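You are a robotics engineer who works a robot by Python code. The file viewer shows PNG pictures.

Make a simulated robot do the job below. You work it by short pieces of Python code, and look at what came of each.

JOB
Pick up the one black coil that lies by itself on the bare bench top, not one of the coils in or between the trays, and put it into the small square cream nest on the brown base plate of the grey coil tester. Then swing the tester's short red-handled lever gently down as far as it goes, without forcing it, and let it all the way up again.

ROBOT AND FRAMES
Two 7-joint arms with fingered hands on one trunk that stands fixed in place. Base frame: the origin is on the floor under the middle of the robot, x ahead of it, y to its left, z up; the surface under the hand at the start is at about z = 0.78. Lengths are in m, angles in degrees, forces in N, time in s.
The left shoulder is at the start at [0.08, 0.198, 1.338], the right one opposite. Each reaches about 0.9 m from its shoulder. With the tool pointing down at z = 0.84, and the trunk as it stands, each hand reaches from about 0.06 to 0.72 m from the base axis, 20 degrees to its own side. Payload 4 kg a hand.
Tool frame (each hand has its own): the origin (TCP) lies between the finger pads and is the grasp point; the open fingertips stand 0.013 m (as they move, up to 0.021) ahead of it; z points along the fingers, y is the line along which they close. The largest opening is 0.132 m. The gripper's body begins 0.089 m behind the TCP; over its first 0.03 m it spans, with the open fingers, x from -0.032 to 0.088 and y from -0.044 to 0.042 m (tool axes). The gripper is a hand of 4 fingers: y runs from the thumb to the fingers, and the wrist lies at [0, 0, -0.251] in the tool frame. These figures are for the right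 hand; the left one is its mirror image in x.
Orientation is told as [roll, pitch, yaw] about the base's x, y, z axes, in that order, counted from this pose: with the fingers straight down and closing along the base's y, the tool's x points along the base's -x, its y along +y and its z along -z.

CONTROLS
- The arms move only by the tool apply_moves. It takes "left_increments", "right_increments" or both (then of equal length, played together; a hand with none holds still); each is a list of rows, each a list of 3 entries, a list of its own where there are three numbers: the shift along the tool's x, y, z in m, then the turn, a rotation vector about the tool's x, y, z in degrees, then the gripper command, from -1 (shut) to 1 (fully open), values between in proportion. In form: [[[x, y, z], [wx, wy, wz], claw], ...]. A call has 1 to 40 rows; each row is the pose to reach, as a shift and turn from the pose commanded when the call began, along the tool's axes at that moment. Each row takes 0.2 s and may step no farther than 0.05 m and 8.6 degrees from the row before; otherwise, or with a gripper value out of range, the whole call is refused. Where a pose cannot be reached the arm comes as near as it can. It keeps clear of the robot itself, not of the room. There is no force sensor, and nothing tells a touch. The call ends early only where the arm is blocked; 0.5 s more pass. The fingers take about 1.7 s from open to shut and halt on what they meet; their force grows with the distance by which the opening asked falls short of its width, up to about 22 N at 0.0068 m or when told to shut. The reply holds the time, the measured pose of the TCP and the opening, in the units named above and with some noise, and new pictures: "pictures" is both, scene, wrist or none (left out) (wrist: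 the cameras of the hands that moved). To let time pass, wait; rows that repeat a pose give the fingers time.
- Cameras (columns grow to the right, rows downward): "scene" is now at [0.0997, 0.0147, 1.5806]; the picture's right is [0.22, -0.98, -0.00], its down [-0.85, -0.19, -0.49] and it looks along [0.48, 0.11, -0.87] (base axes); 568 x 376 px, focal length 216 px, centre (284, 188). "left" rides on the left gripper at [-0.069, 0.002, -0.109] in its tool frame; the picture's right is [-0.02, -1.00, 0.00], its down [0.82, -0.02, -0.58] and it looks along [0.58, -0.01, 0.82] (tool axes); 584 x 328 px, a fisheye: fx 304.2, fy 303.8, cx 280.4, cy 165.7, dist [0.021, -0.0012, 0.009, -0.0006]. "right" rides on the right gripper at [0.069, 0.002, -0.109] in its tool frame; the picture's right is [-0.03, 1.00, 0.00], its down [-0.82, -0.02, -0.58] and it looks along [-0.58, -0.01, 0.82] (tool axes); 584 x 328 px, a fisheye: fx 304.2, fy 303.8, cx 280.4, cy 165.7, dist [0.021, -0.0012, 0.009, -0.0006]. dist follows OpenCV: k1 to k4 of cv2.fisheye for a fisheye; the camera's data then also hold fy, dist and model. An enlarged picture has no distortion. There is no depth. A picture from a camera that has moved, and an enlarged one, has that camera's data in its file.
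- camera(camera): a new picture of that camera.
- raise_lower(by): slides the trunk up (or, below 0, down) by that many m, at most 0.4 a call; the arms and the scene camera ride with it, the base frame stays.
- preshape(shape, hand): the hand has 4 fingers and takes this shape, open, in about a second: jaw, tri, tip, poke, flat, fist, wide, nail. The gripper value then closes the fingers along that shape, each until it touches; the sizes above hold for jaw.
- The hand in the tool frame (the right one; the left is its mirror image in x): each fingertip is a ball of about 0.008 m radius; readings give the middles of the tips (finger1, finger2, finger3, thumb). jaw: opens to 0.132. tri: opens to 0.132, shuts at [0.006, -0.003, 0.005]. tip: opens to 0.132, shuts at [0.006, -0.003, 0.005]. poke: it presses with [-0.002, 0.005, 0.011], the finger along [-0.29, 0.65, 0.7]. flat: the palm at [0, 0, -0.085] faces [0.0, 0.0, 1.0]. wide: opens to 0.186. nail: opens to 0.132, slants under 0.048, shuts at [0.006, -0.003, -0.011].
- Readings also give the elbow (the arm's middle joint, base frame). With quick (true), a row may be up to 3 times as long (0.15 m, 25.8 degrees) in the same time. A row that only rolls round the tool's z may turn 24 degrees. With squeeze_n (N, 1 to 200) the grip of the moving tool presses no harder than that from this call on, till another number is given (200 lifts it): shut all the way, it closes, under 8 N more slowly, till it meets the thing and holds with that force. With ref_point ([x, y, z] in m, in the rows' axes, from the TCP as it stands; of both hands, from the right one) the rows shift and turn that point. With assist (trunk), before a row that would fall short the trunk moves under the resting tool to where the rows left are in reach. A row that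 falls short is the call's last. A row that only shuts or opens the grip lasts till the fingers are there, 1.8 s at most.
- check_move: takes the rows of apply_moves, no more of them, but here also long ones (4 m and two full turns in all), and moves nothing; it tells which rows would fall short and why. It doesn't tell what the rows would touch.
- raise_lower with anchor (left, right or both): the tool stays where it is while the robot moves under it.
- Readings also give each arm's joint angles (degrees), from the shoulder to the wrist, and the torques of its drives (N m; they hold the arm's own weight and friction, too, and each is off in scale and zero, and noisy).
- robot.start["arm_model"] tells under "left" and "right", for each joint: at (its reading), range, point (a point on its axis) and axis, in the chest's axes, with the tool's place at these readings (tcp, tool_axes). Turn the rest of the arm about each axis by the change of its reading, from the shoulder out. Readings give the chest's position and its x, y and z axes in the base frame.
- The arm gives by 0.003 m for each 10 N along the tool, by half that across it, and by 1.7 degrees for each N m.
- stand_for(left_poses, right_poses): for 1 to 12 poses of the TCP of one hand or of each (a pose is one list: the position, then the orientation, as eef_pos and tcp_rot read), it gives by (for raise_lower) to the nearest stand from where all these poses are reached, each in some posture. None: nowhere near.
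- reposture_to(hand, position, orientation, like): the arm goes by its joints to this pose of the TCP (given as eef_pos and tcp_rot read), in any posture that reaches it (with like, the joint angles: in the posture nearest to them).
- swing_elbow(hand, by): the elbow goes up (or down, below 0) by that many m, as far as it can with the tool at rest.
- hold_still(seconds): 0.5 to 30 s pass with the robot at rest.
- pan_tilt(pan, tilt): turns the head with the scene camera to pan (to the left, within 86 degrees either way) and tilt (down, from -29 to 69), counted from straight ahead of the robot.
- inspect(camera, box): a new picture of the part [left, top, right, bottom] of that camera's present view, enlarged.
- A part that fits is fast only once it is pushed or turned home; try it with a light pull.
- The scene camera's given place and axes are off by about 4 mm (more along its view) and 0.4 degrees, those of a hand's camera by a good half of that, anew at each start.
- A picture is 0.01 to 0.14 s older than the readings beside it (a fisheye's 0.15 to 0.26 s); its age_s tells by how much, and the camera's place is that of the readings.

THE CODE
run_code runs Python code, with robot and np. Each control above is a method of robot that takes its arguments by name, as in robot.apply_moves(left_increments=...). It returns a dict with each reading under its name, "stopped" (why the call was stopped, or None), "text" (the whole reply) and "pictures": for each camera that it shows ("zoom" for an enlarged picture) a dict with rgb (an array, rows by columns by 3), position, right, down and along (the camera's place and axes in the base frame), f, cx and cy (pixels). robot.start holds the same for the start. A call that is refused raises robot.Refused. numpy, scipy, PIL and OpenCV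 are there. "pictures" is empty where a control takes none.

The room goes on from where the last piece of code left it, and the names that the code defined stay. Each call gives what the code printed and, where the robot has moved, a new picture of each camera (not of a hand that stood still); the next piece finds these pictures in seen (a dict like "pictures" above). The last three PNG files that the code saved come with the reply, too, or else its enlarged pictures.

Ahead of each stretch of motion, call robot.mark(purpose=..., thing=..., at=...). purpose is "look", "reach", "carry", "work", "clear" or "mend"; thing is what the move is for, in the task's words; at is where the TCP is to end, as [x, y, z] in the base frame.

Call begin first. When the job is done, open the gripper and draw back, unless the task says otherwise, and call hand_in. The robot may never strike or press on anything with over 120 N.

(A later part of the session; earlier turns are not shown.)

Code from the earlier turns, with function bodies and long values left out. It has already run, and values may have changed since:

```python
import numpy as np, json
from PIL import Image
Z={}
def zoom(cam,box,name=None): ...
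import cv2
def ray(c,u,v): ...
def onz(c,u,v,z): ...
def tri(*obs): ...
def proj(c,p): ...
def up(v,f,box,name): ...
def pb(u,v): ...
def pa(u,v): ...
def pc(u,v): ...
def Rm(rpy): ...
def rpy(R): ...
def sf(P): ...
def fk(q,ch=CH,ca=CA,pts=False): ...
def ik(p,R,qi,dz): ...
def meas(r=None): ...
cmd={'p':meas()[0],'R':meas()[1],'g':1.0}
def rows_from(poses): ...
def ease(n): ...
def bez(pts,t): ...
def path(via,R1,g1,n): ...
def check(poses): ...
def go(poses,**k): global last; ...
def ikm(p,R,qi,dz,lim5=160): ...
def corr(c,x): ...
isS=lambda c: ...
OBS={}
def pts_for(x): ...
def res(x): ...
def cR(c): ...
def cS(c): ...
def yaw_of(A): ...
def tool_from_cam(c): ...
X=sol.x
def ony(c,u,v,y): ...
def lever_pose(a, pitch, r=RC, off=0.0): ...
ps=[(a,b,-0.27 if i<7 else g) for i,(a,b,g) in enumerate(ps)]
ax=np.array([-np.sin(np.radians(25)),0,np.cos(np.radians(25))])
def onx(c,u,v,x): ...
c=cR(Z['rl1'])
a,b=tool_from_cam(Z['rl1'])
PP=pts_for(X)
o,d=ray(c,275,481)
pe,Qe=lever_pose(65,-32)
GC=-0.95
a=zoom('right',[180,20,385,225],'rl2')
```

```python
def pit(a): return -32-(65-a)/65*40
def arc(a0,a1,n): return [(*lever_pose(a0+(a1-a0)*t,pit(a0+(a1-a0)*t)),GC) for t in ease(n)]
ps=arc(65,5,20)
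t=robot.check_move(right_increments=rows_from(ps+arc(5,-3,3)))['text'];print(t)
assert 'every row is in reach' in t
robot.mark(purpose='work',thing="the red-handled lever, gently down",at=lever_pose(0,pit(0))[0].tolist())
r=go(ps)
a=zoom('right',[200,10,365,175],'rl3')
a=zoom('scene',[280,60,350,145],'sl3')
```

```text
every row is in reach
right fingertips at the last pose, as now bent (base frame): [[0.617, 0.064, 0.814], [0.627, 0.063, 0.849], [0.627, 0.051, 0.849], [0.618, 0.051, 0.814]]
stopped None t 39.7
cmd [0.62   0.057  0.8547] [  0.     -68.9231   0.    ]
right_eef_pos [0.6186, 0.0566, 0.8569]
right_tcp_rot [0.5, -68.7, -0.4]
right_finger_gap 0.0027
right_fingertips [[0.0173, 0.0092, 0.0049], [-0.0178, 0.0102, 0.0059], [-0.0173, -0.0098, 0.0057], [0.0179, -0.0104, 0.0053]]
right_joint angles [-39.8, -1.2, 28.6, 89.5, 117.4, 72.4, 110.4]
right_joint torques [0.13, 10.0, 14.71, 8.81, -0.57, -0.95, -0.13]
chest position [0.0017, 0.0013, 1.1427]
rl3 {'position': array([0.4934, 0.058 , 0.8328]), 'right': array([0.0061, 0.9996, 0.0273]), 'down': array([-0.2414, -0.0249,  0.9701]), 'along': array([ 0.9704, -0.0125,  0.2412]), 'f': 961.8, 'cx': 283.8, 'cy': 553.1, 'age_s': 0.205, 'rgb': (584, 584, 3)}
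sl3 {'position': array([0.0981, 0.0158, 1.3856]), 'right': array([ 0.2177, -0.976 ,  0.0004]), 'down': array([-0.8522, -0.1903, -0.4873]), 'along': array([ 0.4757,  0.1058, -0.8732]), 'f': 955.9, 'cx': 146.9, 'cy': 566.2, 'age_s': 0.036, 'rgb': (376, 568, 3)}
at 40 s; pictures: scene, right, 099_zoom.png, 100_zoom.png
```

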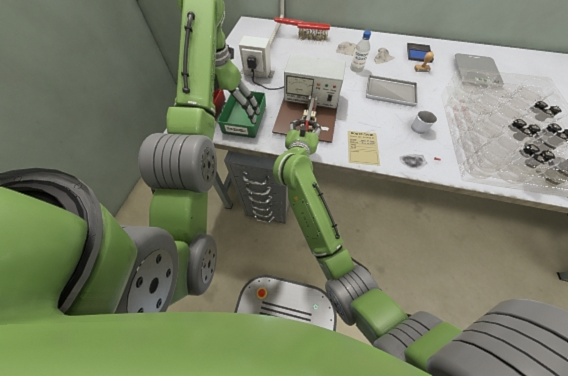

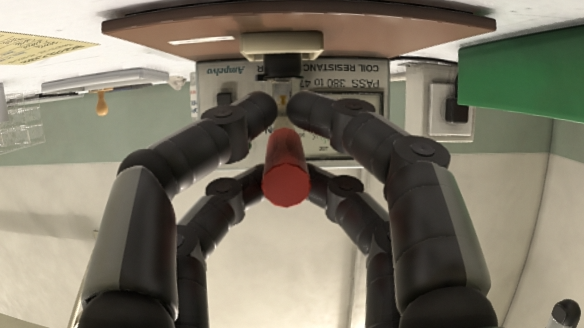

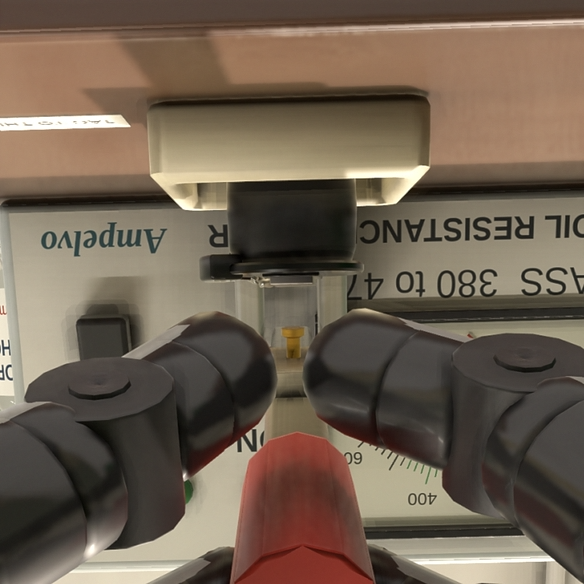

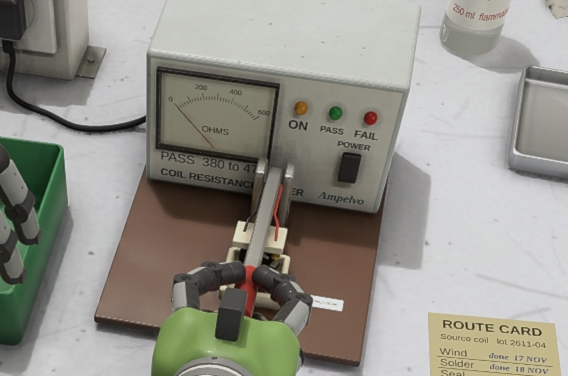

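```python
zoom('right',[258,55,308,115],'g0')
r=go(arc(5,-2,7))
a=zoom('right',[258,55,308,115],'g1')
a=zoom('scene',[280,70,345,140],'sl4')
```

```text
g0 {'position': array([0.4934, 0.058 , 0.8328]), 'right': array([0.0061, 0.9996, 0.0273]), 'down': array([-0.2414, -0.0249,  0.9701]), 'along': array([ 0.9704, -0.0125,  0.2412]), 'f': 2178.6, 'cx': 272.3, 'cy': 890.4, 'age_s': 0.205, 'rgb': (584, 584, 3)}
stopped None t 41.6
cmd [0.6193 0.057  0.8342] [  0.     -73.2308   0.    ]
right_eef_pos [0.6178, 0.055, 0.8357]
right_tcp_rot [0.3, -73.1, -0.1]
right_finger_gap 0.0031
right_fingertips [[0.0173, 0.0092, 0.0049], [-0.0184, 0.0102, 0.0045], [-0.0173, -0.0098, 0.0057], [0.0179, -0.0104, 0.0053]]
right_joint angles [-40.4, -1.9, 24.2, 88.8, 113.4, 64.0, 120.4]
right_joint torques [0.44, 8.8, 14.33, 9.27, -0.46, -0.58, -0.15]
chest position [0.0015, 0.0013, 1.1427]
g1 {'position': array([0.4954, 0.0582, 0.8016]), 'right': array([0.0052, 0.9997, 0.0242]), 'down': array([-0.3149, -0.0214,  0.9489]), 'along': array([ 0.9491, -0.0126,  0.3147]), 'f': 2178.6, 'cx': 272.3, 'cy': 890.4, 'age_s': 0.217, 'rgb': (584, 584, 3)}
sl4 {'position': array([0.0979, 0.0158, 1.3856]), 'right': array([ 0.2177, -0.976 ,  0.0005]), 'down': array([-0.8521, -0.1903, -0.4875]), 'along': array([ 0.4759,  0.1057, -0.8731]), 'f': 1160.8, 'cx': 130.9, 'cy': 633.8, 'age_s': 0.015, 'rgb': (376, 568, 3)}
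at 42 s; pictures: scene, right, 102_zoom.png, 104_zoom.png, 105_zoom.png
```

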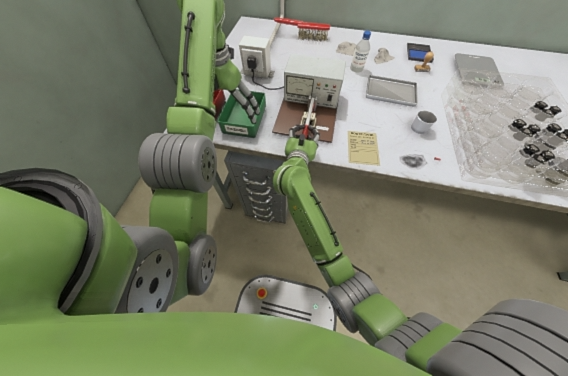

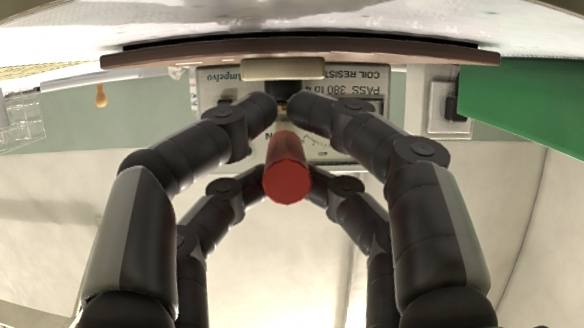

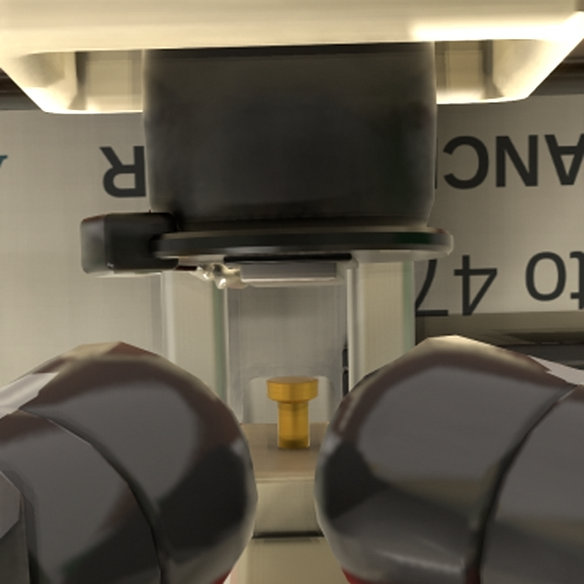

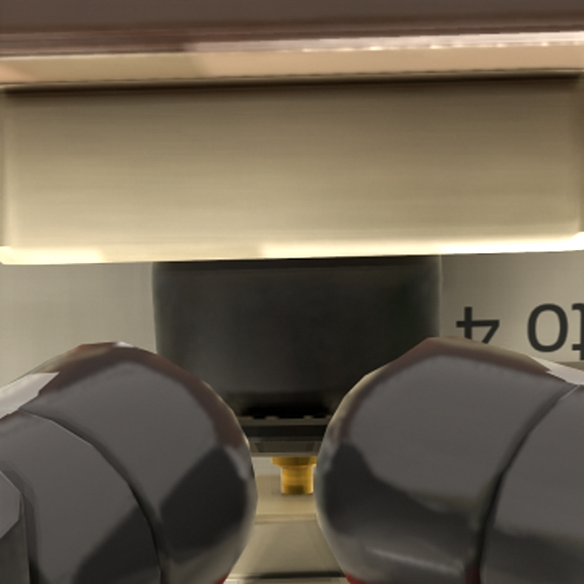

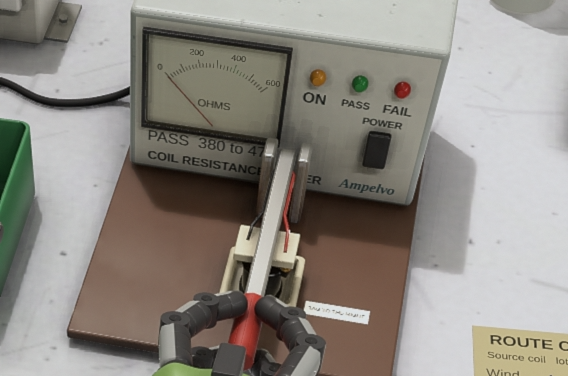

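```python
def crop(v,box,f):
    im=Image.fromarray(v['rgb']).crop(box);im=im.resize((im.width*f,im.height*f),Image.BICUBIC)
    return ((np.array(im)/255.)**0.6*255).astype(np.uint8)
Image.fromarray(np.hstack([crop(Z['g0'],(230,340,350,560),4),crop(Z['g1'],(230,364,350,584),4)])).save('a.png')
zoom('scene',[292,105,324,137],'sb1')
Image.fromarray(Z['sb1']['rgb']).save('b.png')
zoom('right',[255,115,320,215],'h1');Image.fromarray(Z['h1']['rgb']).save('c.png')
```

```text
sb1 {'position': array([0.0979, 0.0158, 1.3856]), 'right': array([ 0.2177, -0.976 ,  0.0005]), 'down': array([-0.8521, -0.1903, -0.4875]), 'along': array([ 0.4759,  0.1057, -0.8731]), 'f': 2539.2, 'cx': 2.0, 'cy': 975.2, 'age_s': 0.015, 'rgb': (376, 568, 3)}
h1 {'position': array([0.4954, 0.0582, 0.8016]), 'right': array([0.0052, 0.9997, 0.0242]), 'down': array([-0.3149, -0.0214,  0.9489]), 'along': array([ 0.9491, -0.0126,  0.3147]), 'f': 1749.9, 'cx': 250.4, 'cy': 296.1, 'age_s': 0.217, 'rgb': (584, 584, 3)}
at 42 s; pictures: a.png, b.png, c.png
```

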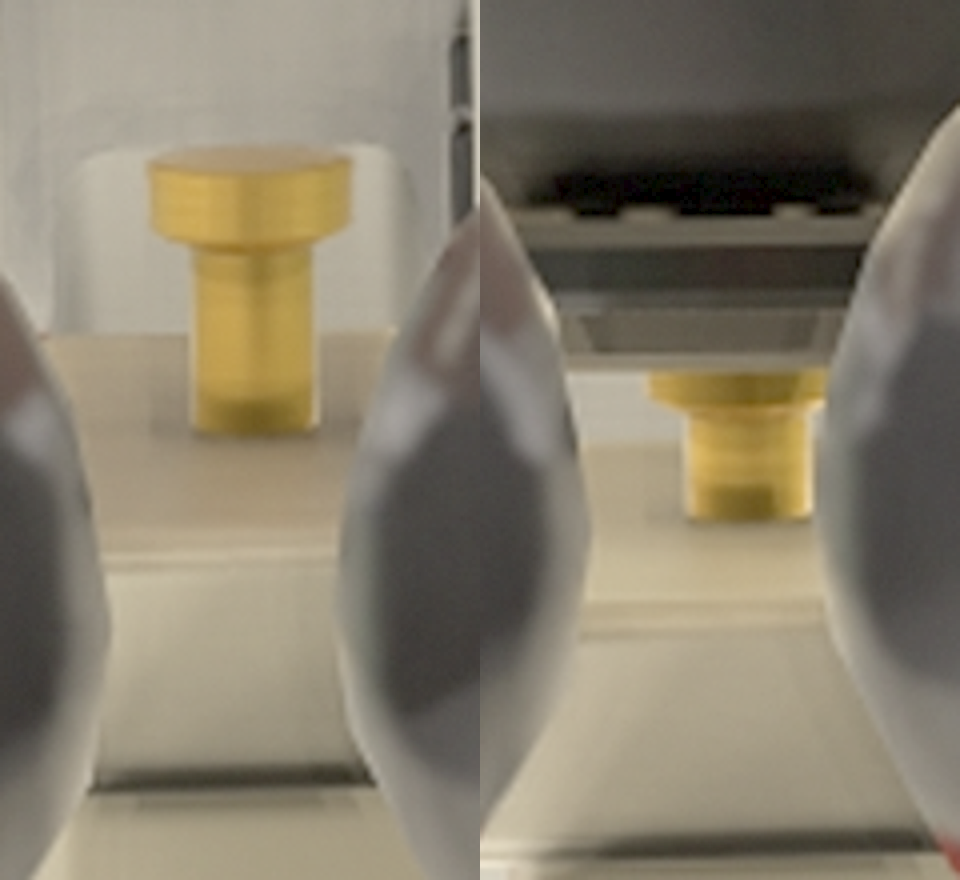

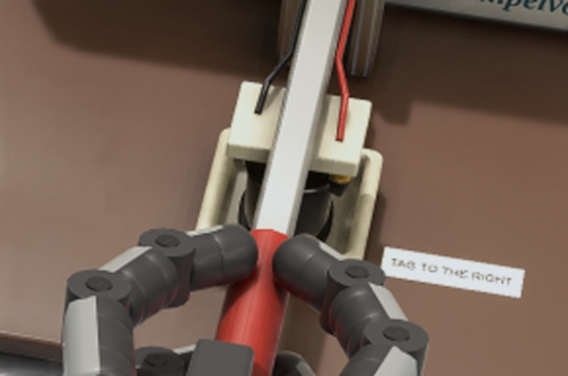

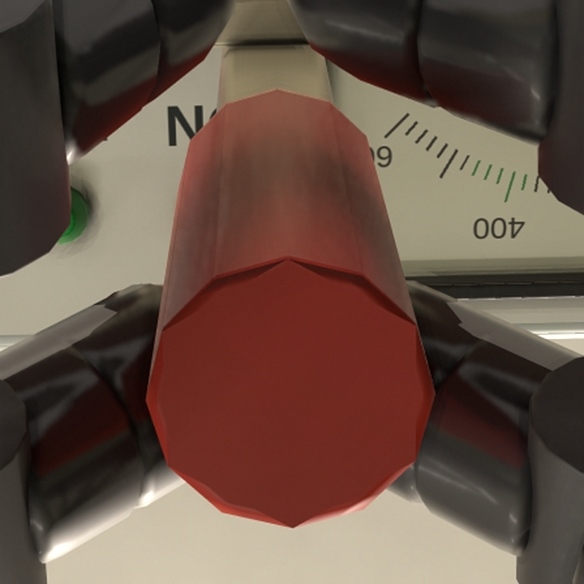

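```python
r=go(arc(-2,-3.3,3))
zoom('right',[258,65,308,125],'g2');zoom('scene',[292,105,324,137],'sb2');zoom('right',[255,115,320,215],'h2')
Image.fromarray(np.hstack([crop(Z['g1'],(230,364,350,584),4),crop(Z['g2'],(230,330,350,550),4)])).save('a.png')
Image.fromarray(Z['sb2']['rgb']).save('b.png');Image.fromarray(Z['h2']['rgb']).save('c.png')
def shift(a,b,box):
    A=cv2.cvtColor(a['rgb'],cv2.COLOR_RGB2GRAY);B=cv2.cvtColor(b['rgb'],cv2.COLOR_RGB2GRAY)
    T=A[box[1]:box[3],box[0]:box[2]];m=cv2.matchTemplate(B,T,cv2.TM_CCOEFF_NORMED);_,v,_,(x,y)=cv2.minMaxLoc(m)
    sub=lambda l,c,r:0.5*(l-r)/(l-2*c+r)
    return np.array([x+sub(m[y,x-1],m[y,x],m[y,x+1])-box[0],y+sub(m[y-1,x],m[y,x],m[y+1,x])-box[1],v])
for nm,box in dict(label=(380,240,530,300),block=(230,95,365,165),handle=(245,215,300,245),fingers=(140,222,240,290)).items(): print(nm,shift(Z['sb1'],Z['sb2'],box))
```

```text
stopped None t 42.5
cmd [0.6195 0.057  0.8304] [  0.     -74.0308   0.    ]
right_eef_pos [0.6188, 0.0572, 0.8323]
right_tcp_rot [-0.9, -73.9, 1.0]
right_finger_gap 0.0026
right_fingertips [[0.0173, 0.0092, 0.0049], [-0.0175, 0.0098, 0.0062], [-0.0173, -0.0098, 0.0057], [0.0179, -0.0104, 0.0053]]
right_joint angles [-40.6, -1.9, 23.4, 88.4, 112.0, 62.6, 122.4]
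right_joint torques [0.13, 9.2, 12.78, 7.23, -0.41, -0.56, -0.1]
chest position [0.0014, 0.0012, 1.1427]
g2 {'position': array([0.4956, 0.0572, 0.7954]), 'right': array([0.0038, 0.9998, 0.0215]), 'down': array([-0.3316, -0.0191,  0.9433]), 'along': array([ 0.9434, -0.0108,  0.3314]), 'f': 2178.6, 'cx': 272.3, 'cy': 813.5, 'age_s': 0.232, 'rgb': (584, 584, 3)}
sb2 {'position': array([0.0977, 0.0157, 1.3857]), 'right': array([ 0.2176, -0.976 ,  0.0004]), 'down': array([-0.8521, -0.1902, -0.4876]), 'along': array([ 0.476 ,  0.1058, -0.8731]), 'f': 2539.2, 'cx': 2.0, 'cy': 975.2, 'age_s': 0.03, 'rgb': (376, 568, 3)}
h2 {'position': array([0.4956, 0.0572, 0.7954]), 'right': array([0.0038, 0.9998, 0.0215]), 'down': array([-0.3316, -0.0191,  0.9433]), 'along': array([ 0.9434, -0.0108,  0.3314]), 'f': 1749.9, 'cx': 250.4, 'cy': 296.1, 'age_s': 0.232, 'rgb': (584, 584, 3)}
label [-0.3427 -0.0358  0.977 ]
block [-1.0827  4.504   0.9802]
handle [-1.569   8.8225  0.9832]
fingers [-0.735  11.4159  0.9487]
at 43 s; pictures: scene, right, a.png, b.png, c.png
```

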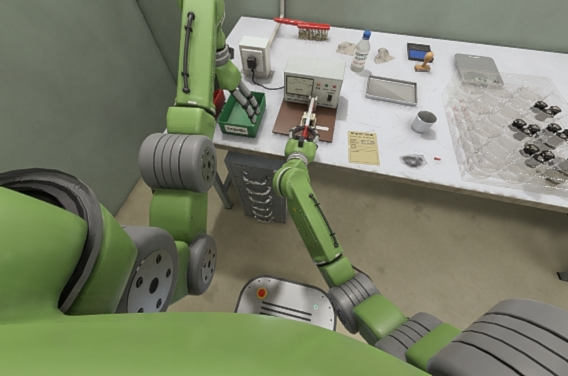

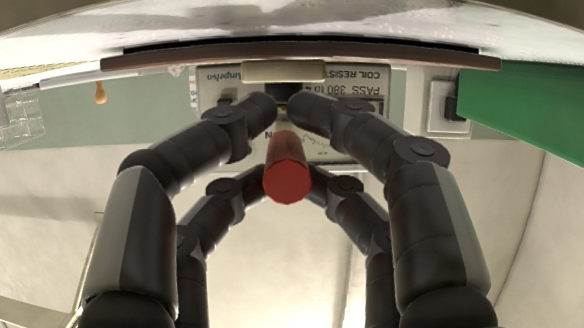

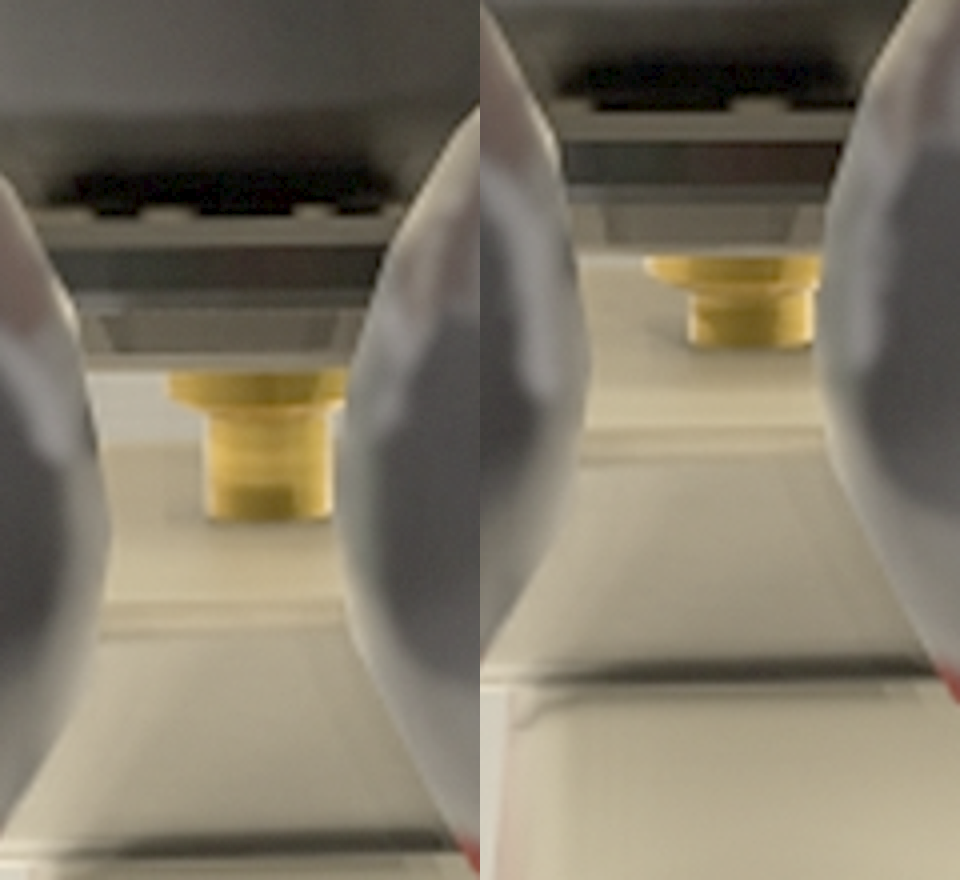

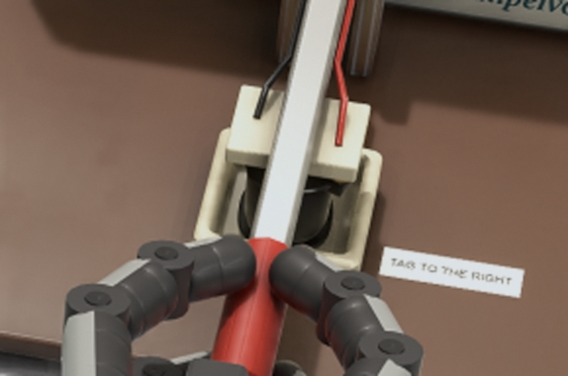

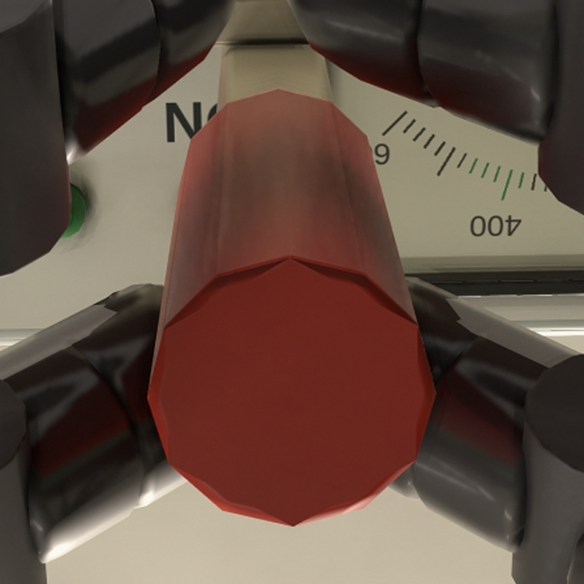

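```python
def step(a0,a1,k):
    r=go(arc(a0,a1,3))
    zoom('right',[258,65,308,125],'g%d'%k);zoom('scene',[292,105,324,137],'sb%d'%k);zoom('right',[255,115,320,215],'h%d'%k)
    Image.fromarray(np.hstack([crop(Z['g%d'%(k-1)],(230,330,350,550),4),crop(Z['g%d'%k],(230,330,350,550),4)])).save('a.png')
    Image.fromarray(Z['sb%d'%k]['rgb']).save('b.png');Image.fromarray(Z['h%d'%k]['rgb']).save('c.png')
    for nm,box in dict(label=(380,240,530,300),block=(230,100,365,170),handle=(245,222,300,252),fingers=(140,232,240,300)).items(): print(nm,shift(Z['sb%d'%(k-1)],Z['sb%d'%k],box))
    print('handle in hand',shift(Z['h%d'%(k-1)],Z['h%d'%k],(190,230,390,330)))
step(-3.3,-4.3,3)
```

```text
stopped None t 43.4
cmd [0.6196 0.057  0.8275] [  0.     -74.6462   0.    ]
right_eef_pos [0.6202, 0.0564, 0.8318]
right_tcp_rot [-0.8, -74.7, 0.9]
right_finger_gap 0.0032
right_fingertips [[0.0173, 0.0092, 0.0049], [-0.0179, 0.0099, 0.005], [-0.0173, -0.0098, 0.0057], [0.0179, -0.0104, 0.0053]]
right_joint angles [-40.5, -1.8, 22.8, 88.1, 111.6, 61.4, 123.7]
right_joint torques [1.03, 8.26, 10.83, 6.44, -0.24, 0.04, -0.01]
chest position [0.0015, 0.0016, 1.1428]
g3 {'position': array([0.4957, 0.0579, 0.7921]), 'right': array([0.0023, 0.9998, 0.0208]), 'down': array([-0.3409, -0.0187,  0.9399]), 'along': array([ 0.9401, -0.0092,  0.3408]), 'f': 2178.6, 'cx': 272.3, 'cy': 813.5, 'age_s': 0.23, 'rgb': (584, 584, 3)}
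sb3 {'position': array([0.0969, 0.0159, 1.3858]), 'right': array([ 0.2178, -0.976 ,  0.0007]), 'down': array([-0.8518, -0.1904, -0.4881]), 'along': array([ 0.4765,  0.1057, -0.8728]), 'f': 2539.2, 'cx': 2.0, 'cy': 975.2, 'age_s': 0.028, 'rgb': (376, 568, 3)}
h3 {'position': array([0.4957, 0.0579, 0.7921]), 'right': array([0.0023, 0.9998, 0.0208]), 'down': array([-0.3409, -0.0187,  0.9399]), 'along': array([ 0.9401, -0.0092,  0.3408]), 'f': 1749.9, 'cx': 250.4, 'cy': 296.1, 'age_s': 0.23, 'rgb': (584, 584, 3)}
label [0.4813 0.076  0.9942]
block [0.7346 0.9655 0.9923]
handle [0.7887 1.4279 0.9897]
fingers [0.7766 1.9764 0.9835]
handle in hand [2.7451 7.7303 0.9843]
at 43 s; pictures: scene, a.png, b.png, c.png
```

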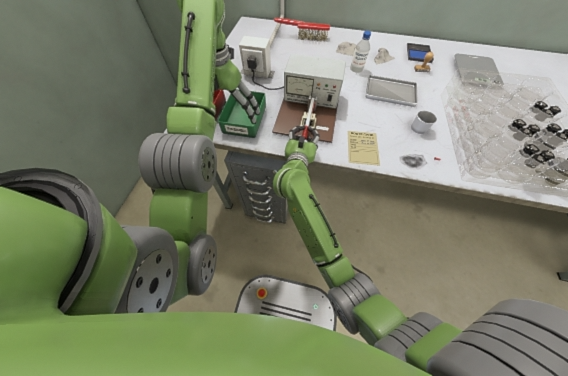

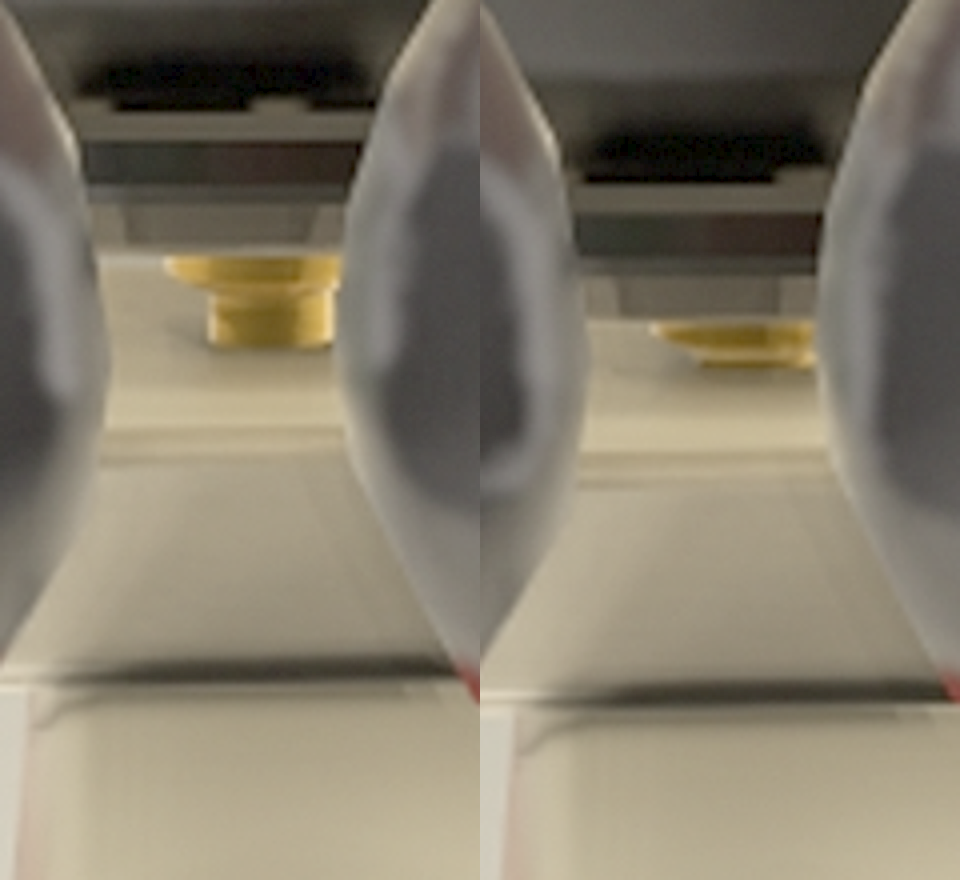

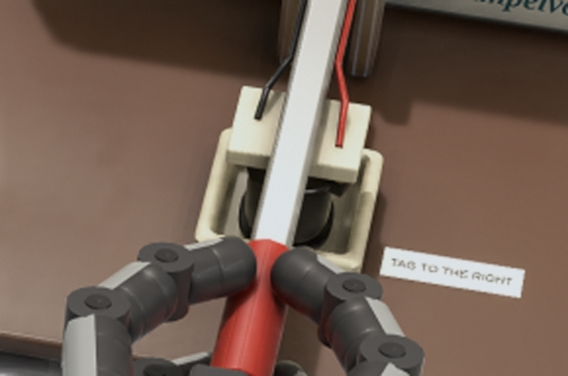

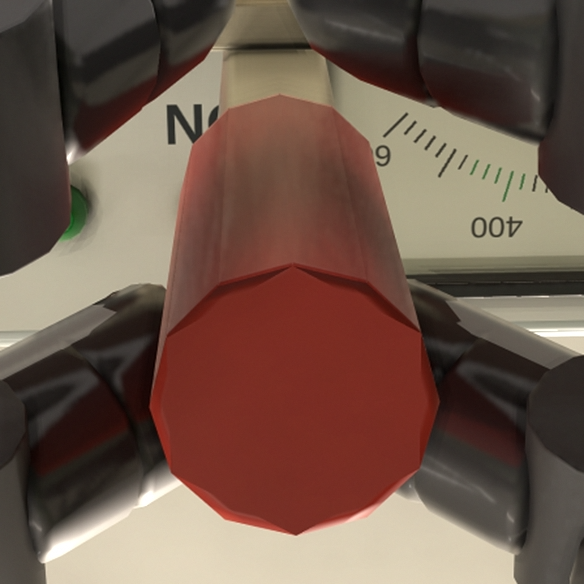

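```python
zoom('scene',[280,70,345,140],'sl5')
robot.mark(purpose='work',thing="the red-handled lever, all the way up again",at=lever_pose(65.5,pit(65.5))[0].tolist())
r=go(arc(-4.3,65.5,20))
a=zoom('right',[180,20,385,225],'rl6')
a=zoom('scene',[295,110,325,132],'scoil12')
```

```text
sl5 {'position': array([0.0969, 0.0159, 1.3858]), 'right': array([ 0.2178, -0.976 ,  0.0007]), 'down': array([-0.8518, -0.1904, -0.4881]), 'along': array([ 0.4765,  0.1057, -0.8728]), 'f': 1160.8, 'cx': 130.9, 'cy': 633.8, 'age_s': 0.028, 'rgb': (376, 568, 3)}
stopped None t 47.9
cmd [0.7179 0.057  0.9929] [  0.     -31.6923   0.    ]
right_eef_pos [0.7169, 0.0563, 0.9942]
right_tcp_rot [-0.2, -31.7, 0.1]
right_finger_gap 0.0026
right_fingertips [[0.0179, 0.0105, 0.0052], [-0.0182, 0.0088, 0.0049], [-0.0185, -0.009, 0.0063], [0.0179, -0.0104, 0.0053]]
right_joint angles [-26.7, 48.7, 34.4, 44.1, 124.4, 121.4, 69.4]
right_joint torques [0.31, 18.69, 18.12, 8.62, -0.45, -0.92, -0.16]
chest position [0.0039, 0.0008, 1.1499]
rl6 {'position': array([0.603 , 0.0579, 1.0522]), 'right': array([0.0214, 0.9997, 0.0099]), 'down': array([ 0.3927, -0.0175,  0.9195]), 'along': array([ 0.9195, -0.0157, -0.393 ]), 'f': 772.1, 'cx': 285.4, 'cy': 420.8, 'age_s': 0.203, 'rgb': (584, 584, 3)}
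scoil12 {'position': array([0.0991, 0.0161, 1.3913]), 'right': array([ 0.2177, -0.976 ,  0.0005]), 'down': array([-0.8526, -0.1904, -0.4866]), 'along': array([ 0.4751,  0.1055, -0.8736]), 'f': 3457.6, 'cx': -132.0, 'cy': 1260.0, 'age_s': 0.034, 'rgb': (376, 568, 3)}
at 48 s; pictures: scene, right, 119_zoom.png, 121_zoom.png, 122_zoom.png
```

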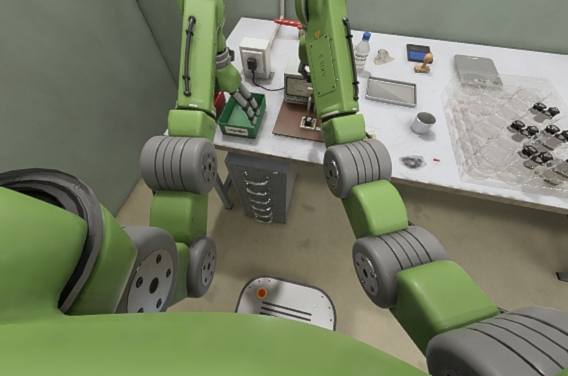

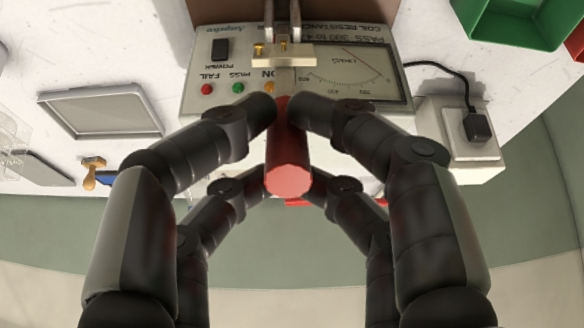

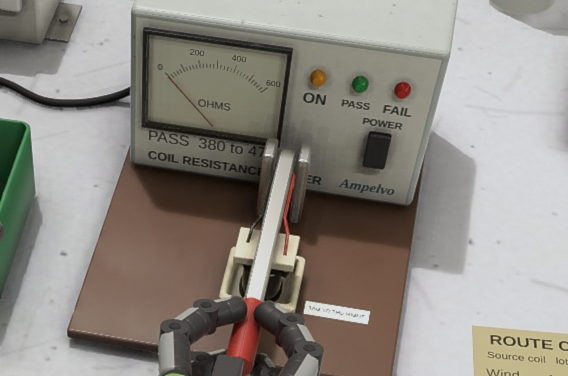

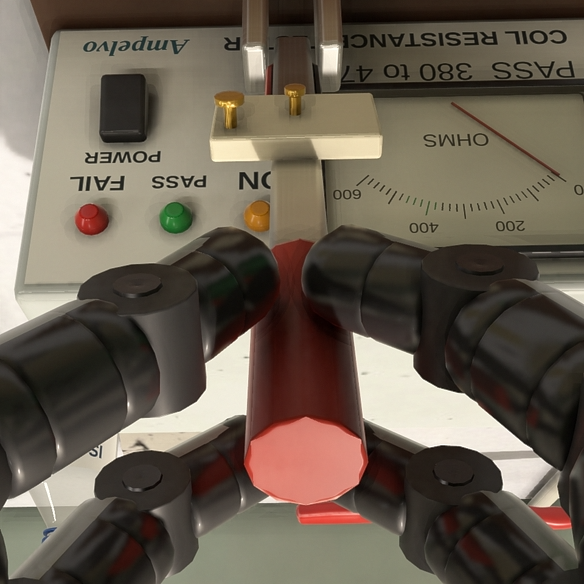

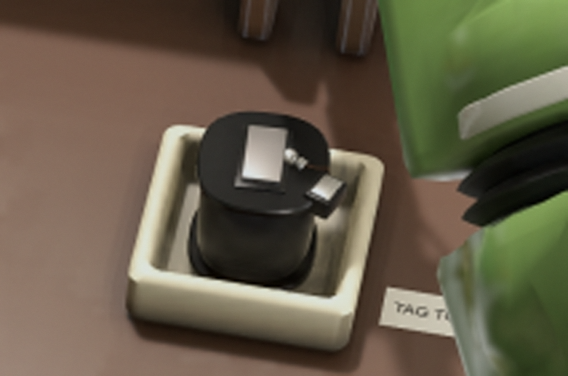

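```python
st=cmd['p'].copy();Qs=cmd['R'].copy()
end=np.array([0.60,-0.13,1.05])
ps=[(st,Qs,-0.5)]+path([st-Qs[:,2]*0.08,st-Qs[:,2]*0.09+[-0.03,-0.02,0],end],Rm([0,-30,0]),1.0,12)
ps=[(a,b,min(1.0,-0.5+0.2*i)) for i,(a,b,g) in enumerate(ps)]
for a,b,g in ps: print(a,b.T@(PP['handle']-a),round(g,2))
t=robot.check_move(right_increments=rows_from(ps))['text'];print(t)
assert 'every row is in reach' in t
robot.mark(purpose='clear',thing='the red-handled lever',at=end.tolist())
r=go(ps,squeeze_n=200)
a=zoom('scene',[275,55,355,145],'sfin')
w=PP['handle'];print('handle tip where it stood at the start would show at',proj(cS(a),w))
b=zoom('scene',[215,10,500,190],'sall')
```

```text
[0.7179 0.057  0.9929] [-0.001   0.0014 -0.022 ] -0.5
[0.7158 0.057  0.9963] [-0.001   0.0014 -0.0179] -0.3
[0.7096 0.0567 1.0058] [-0.0014  0.0017 -0.0066] -0.1
[0.6999 0.0553 1.0191] [-0.0027  0.003   0.0098] 0.1
[0.6875 0.0513 1.0333] [-0.0059  0.0071  0.0284] 0.3
[0.6734 0.0423 1.0456] [-0.0117  0.0161  0.0462] 0.5
[0.6585 0.0261 1.0543] [-0.0203  0.0322  0.0612] 0.7
[0.6436 0.0016 1.0585] [-0.0312  0.0568  0.0724] 0.9
[ 0.6297 -0.0303  1.0589] [-0.0433  0.0887  0.0796] 1.0
[ 0.6176 -0.0657  1.0567] [-0.0551  0.124   0.0837] 1.0
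[ 0.6081 -0.0984  1.0535] [-0.065   0.1567  0.0856] 1.0
[ 0.6021 -0.1216  1.051 ] [-0.0717  0.1799  0.0863] 1.0
[ 0.6  -0.13  1.05] [-0.074   0.1884  0.0865] 1.0
every row is in reach
right fingertips at the last pose, as now bent (base frame): [[0.586, -0.12, 1.038], [0.618, -0.121, 1.056], [0.618, -0.139, 1.055], [0.586, -0.14, 1.038]]
stopped None t 51.3
cmd [ 0.6  -0.13  1.05] [  0. -30.   0.]
right_eef_pos [0.5995, -0.131, 1.0518]
right_tcp_rot [0.0, -30.2, 0.2]
right_finger_gap 0.1299
right_fingertips [[0.0185, 0.0731, 0.0054], [-0.0178, 0.0741, 0.0054], [-0.0184, -0.0745, 0.0044], [0.0184, -0.0743, 0.0048]]
right_joint angles [-9.5, 9.7, 85.7, 49.8, 109.7, 154.0, 30.6]
right_joint torques [0.08, 13.1, 16.08, 5.88, -0.12, -0.41, -0.15]
chest position [0.003, 0.0005, 1.1544]
sfin {'position': array([0.0985, 0.015 , 1.3962]), 'right': array([ 0.2177, -0.976 , -0.0002]), 'down': array([-0.8524, -0.19  , -0.4872]), 'along': array([ 0.4755,  0.1062, -0.8733]), 'f': 902.8, 'cx': 154.5, 'cy': 555.6, 'age_s': 0.043, 'rgb': (376, 568, 3)}
handle tip where it stood at the start would show at [286.7795  63.3019]
sall {'position': array([0.0985, 0.015 , 1.3962]), 'right': array([ 0.2177, -0.976 , -0.0002]), 'down': array([-0.8524, -0.19  , -0.4872]), 'along': array([ 0.4755,  0.1062, -0.8733]), 'f': 430.7, 'cx': 137.5, 'cy': 363.4, 'age_s': 0.043, 'rgb': (376, 568, 3)}
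at 51 s; pictures: scene, right, 126_zoom.png, 127_zoom.png
```

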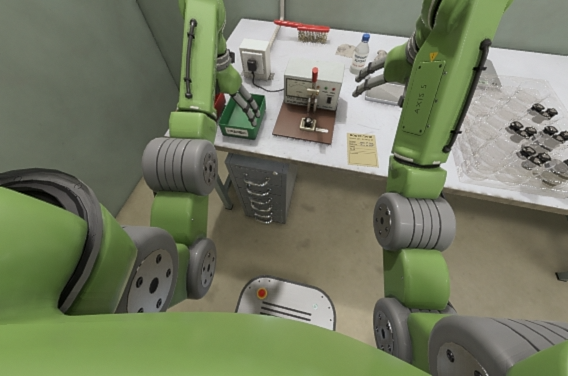

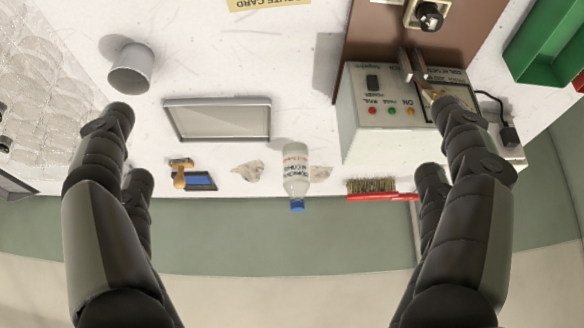

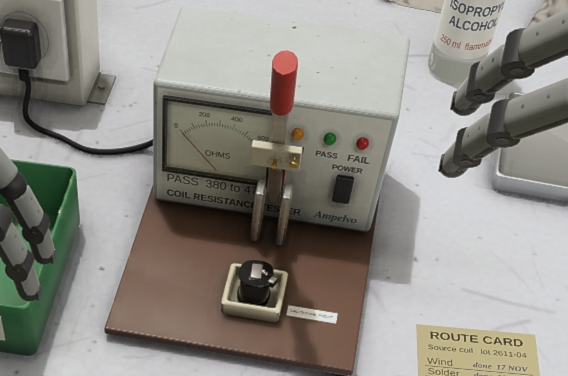

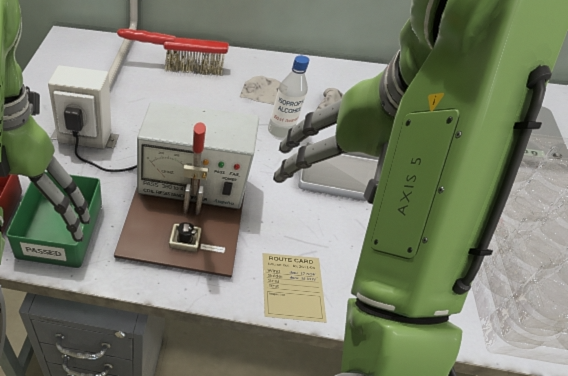

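Request:
hand_in()

```text
Handed in.
```

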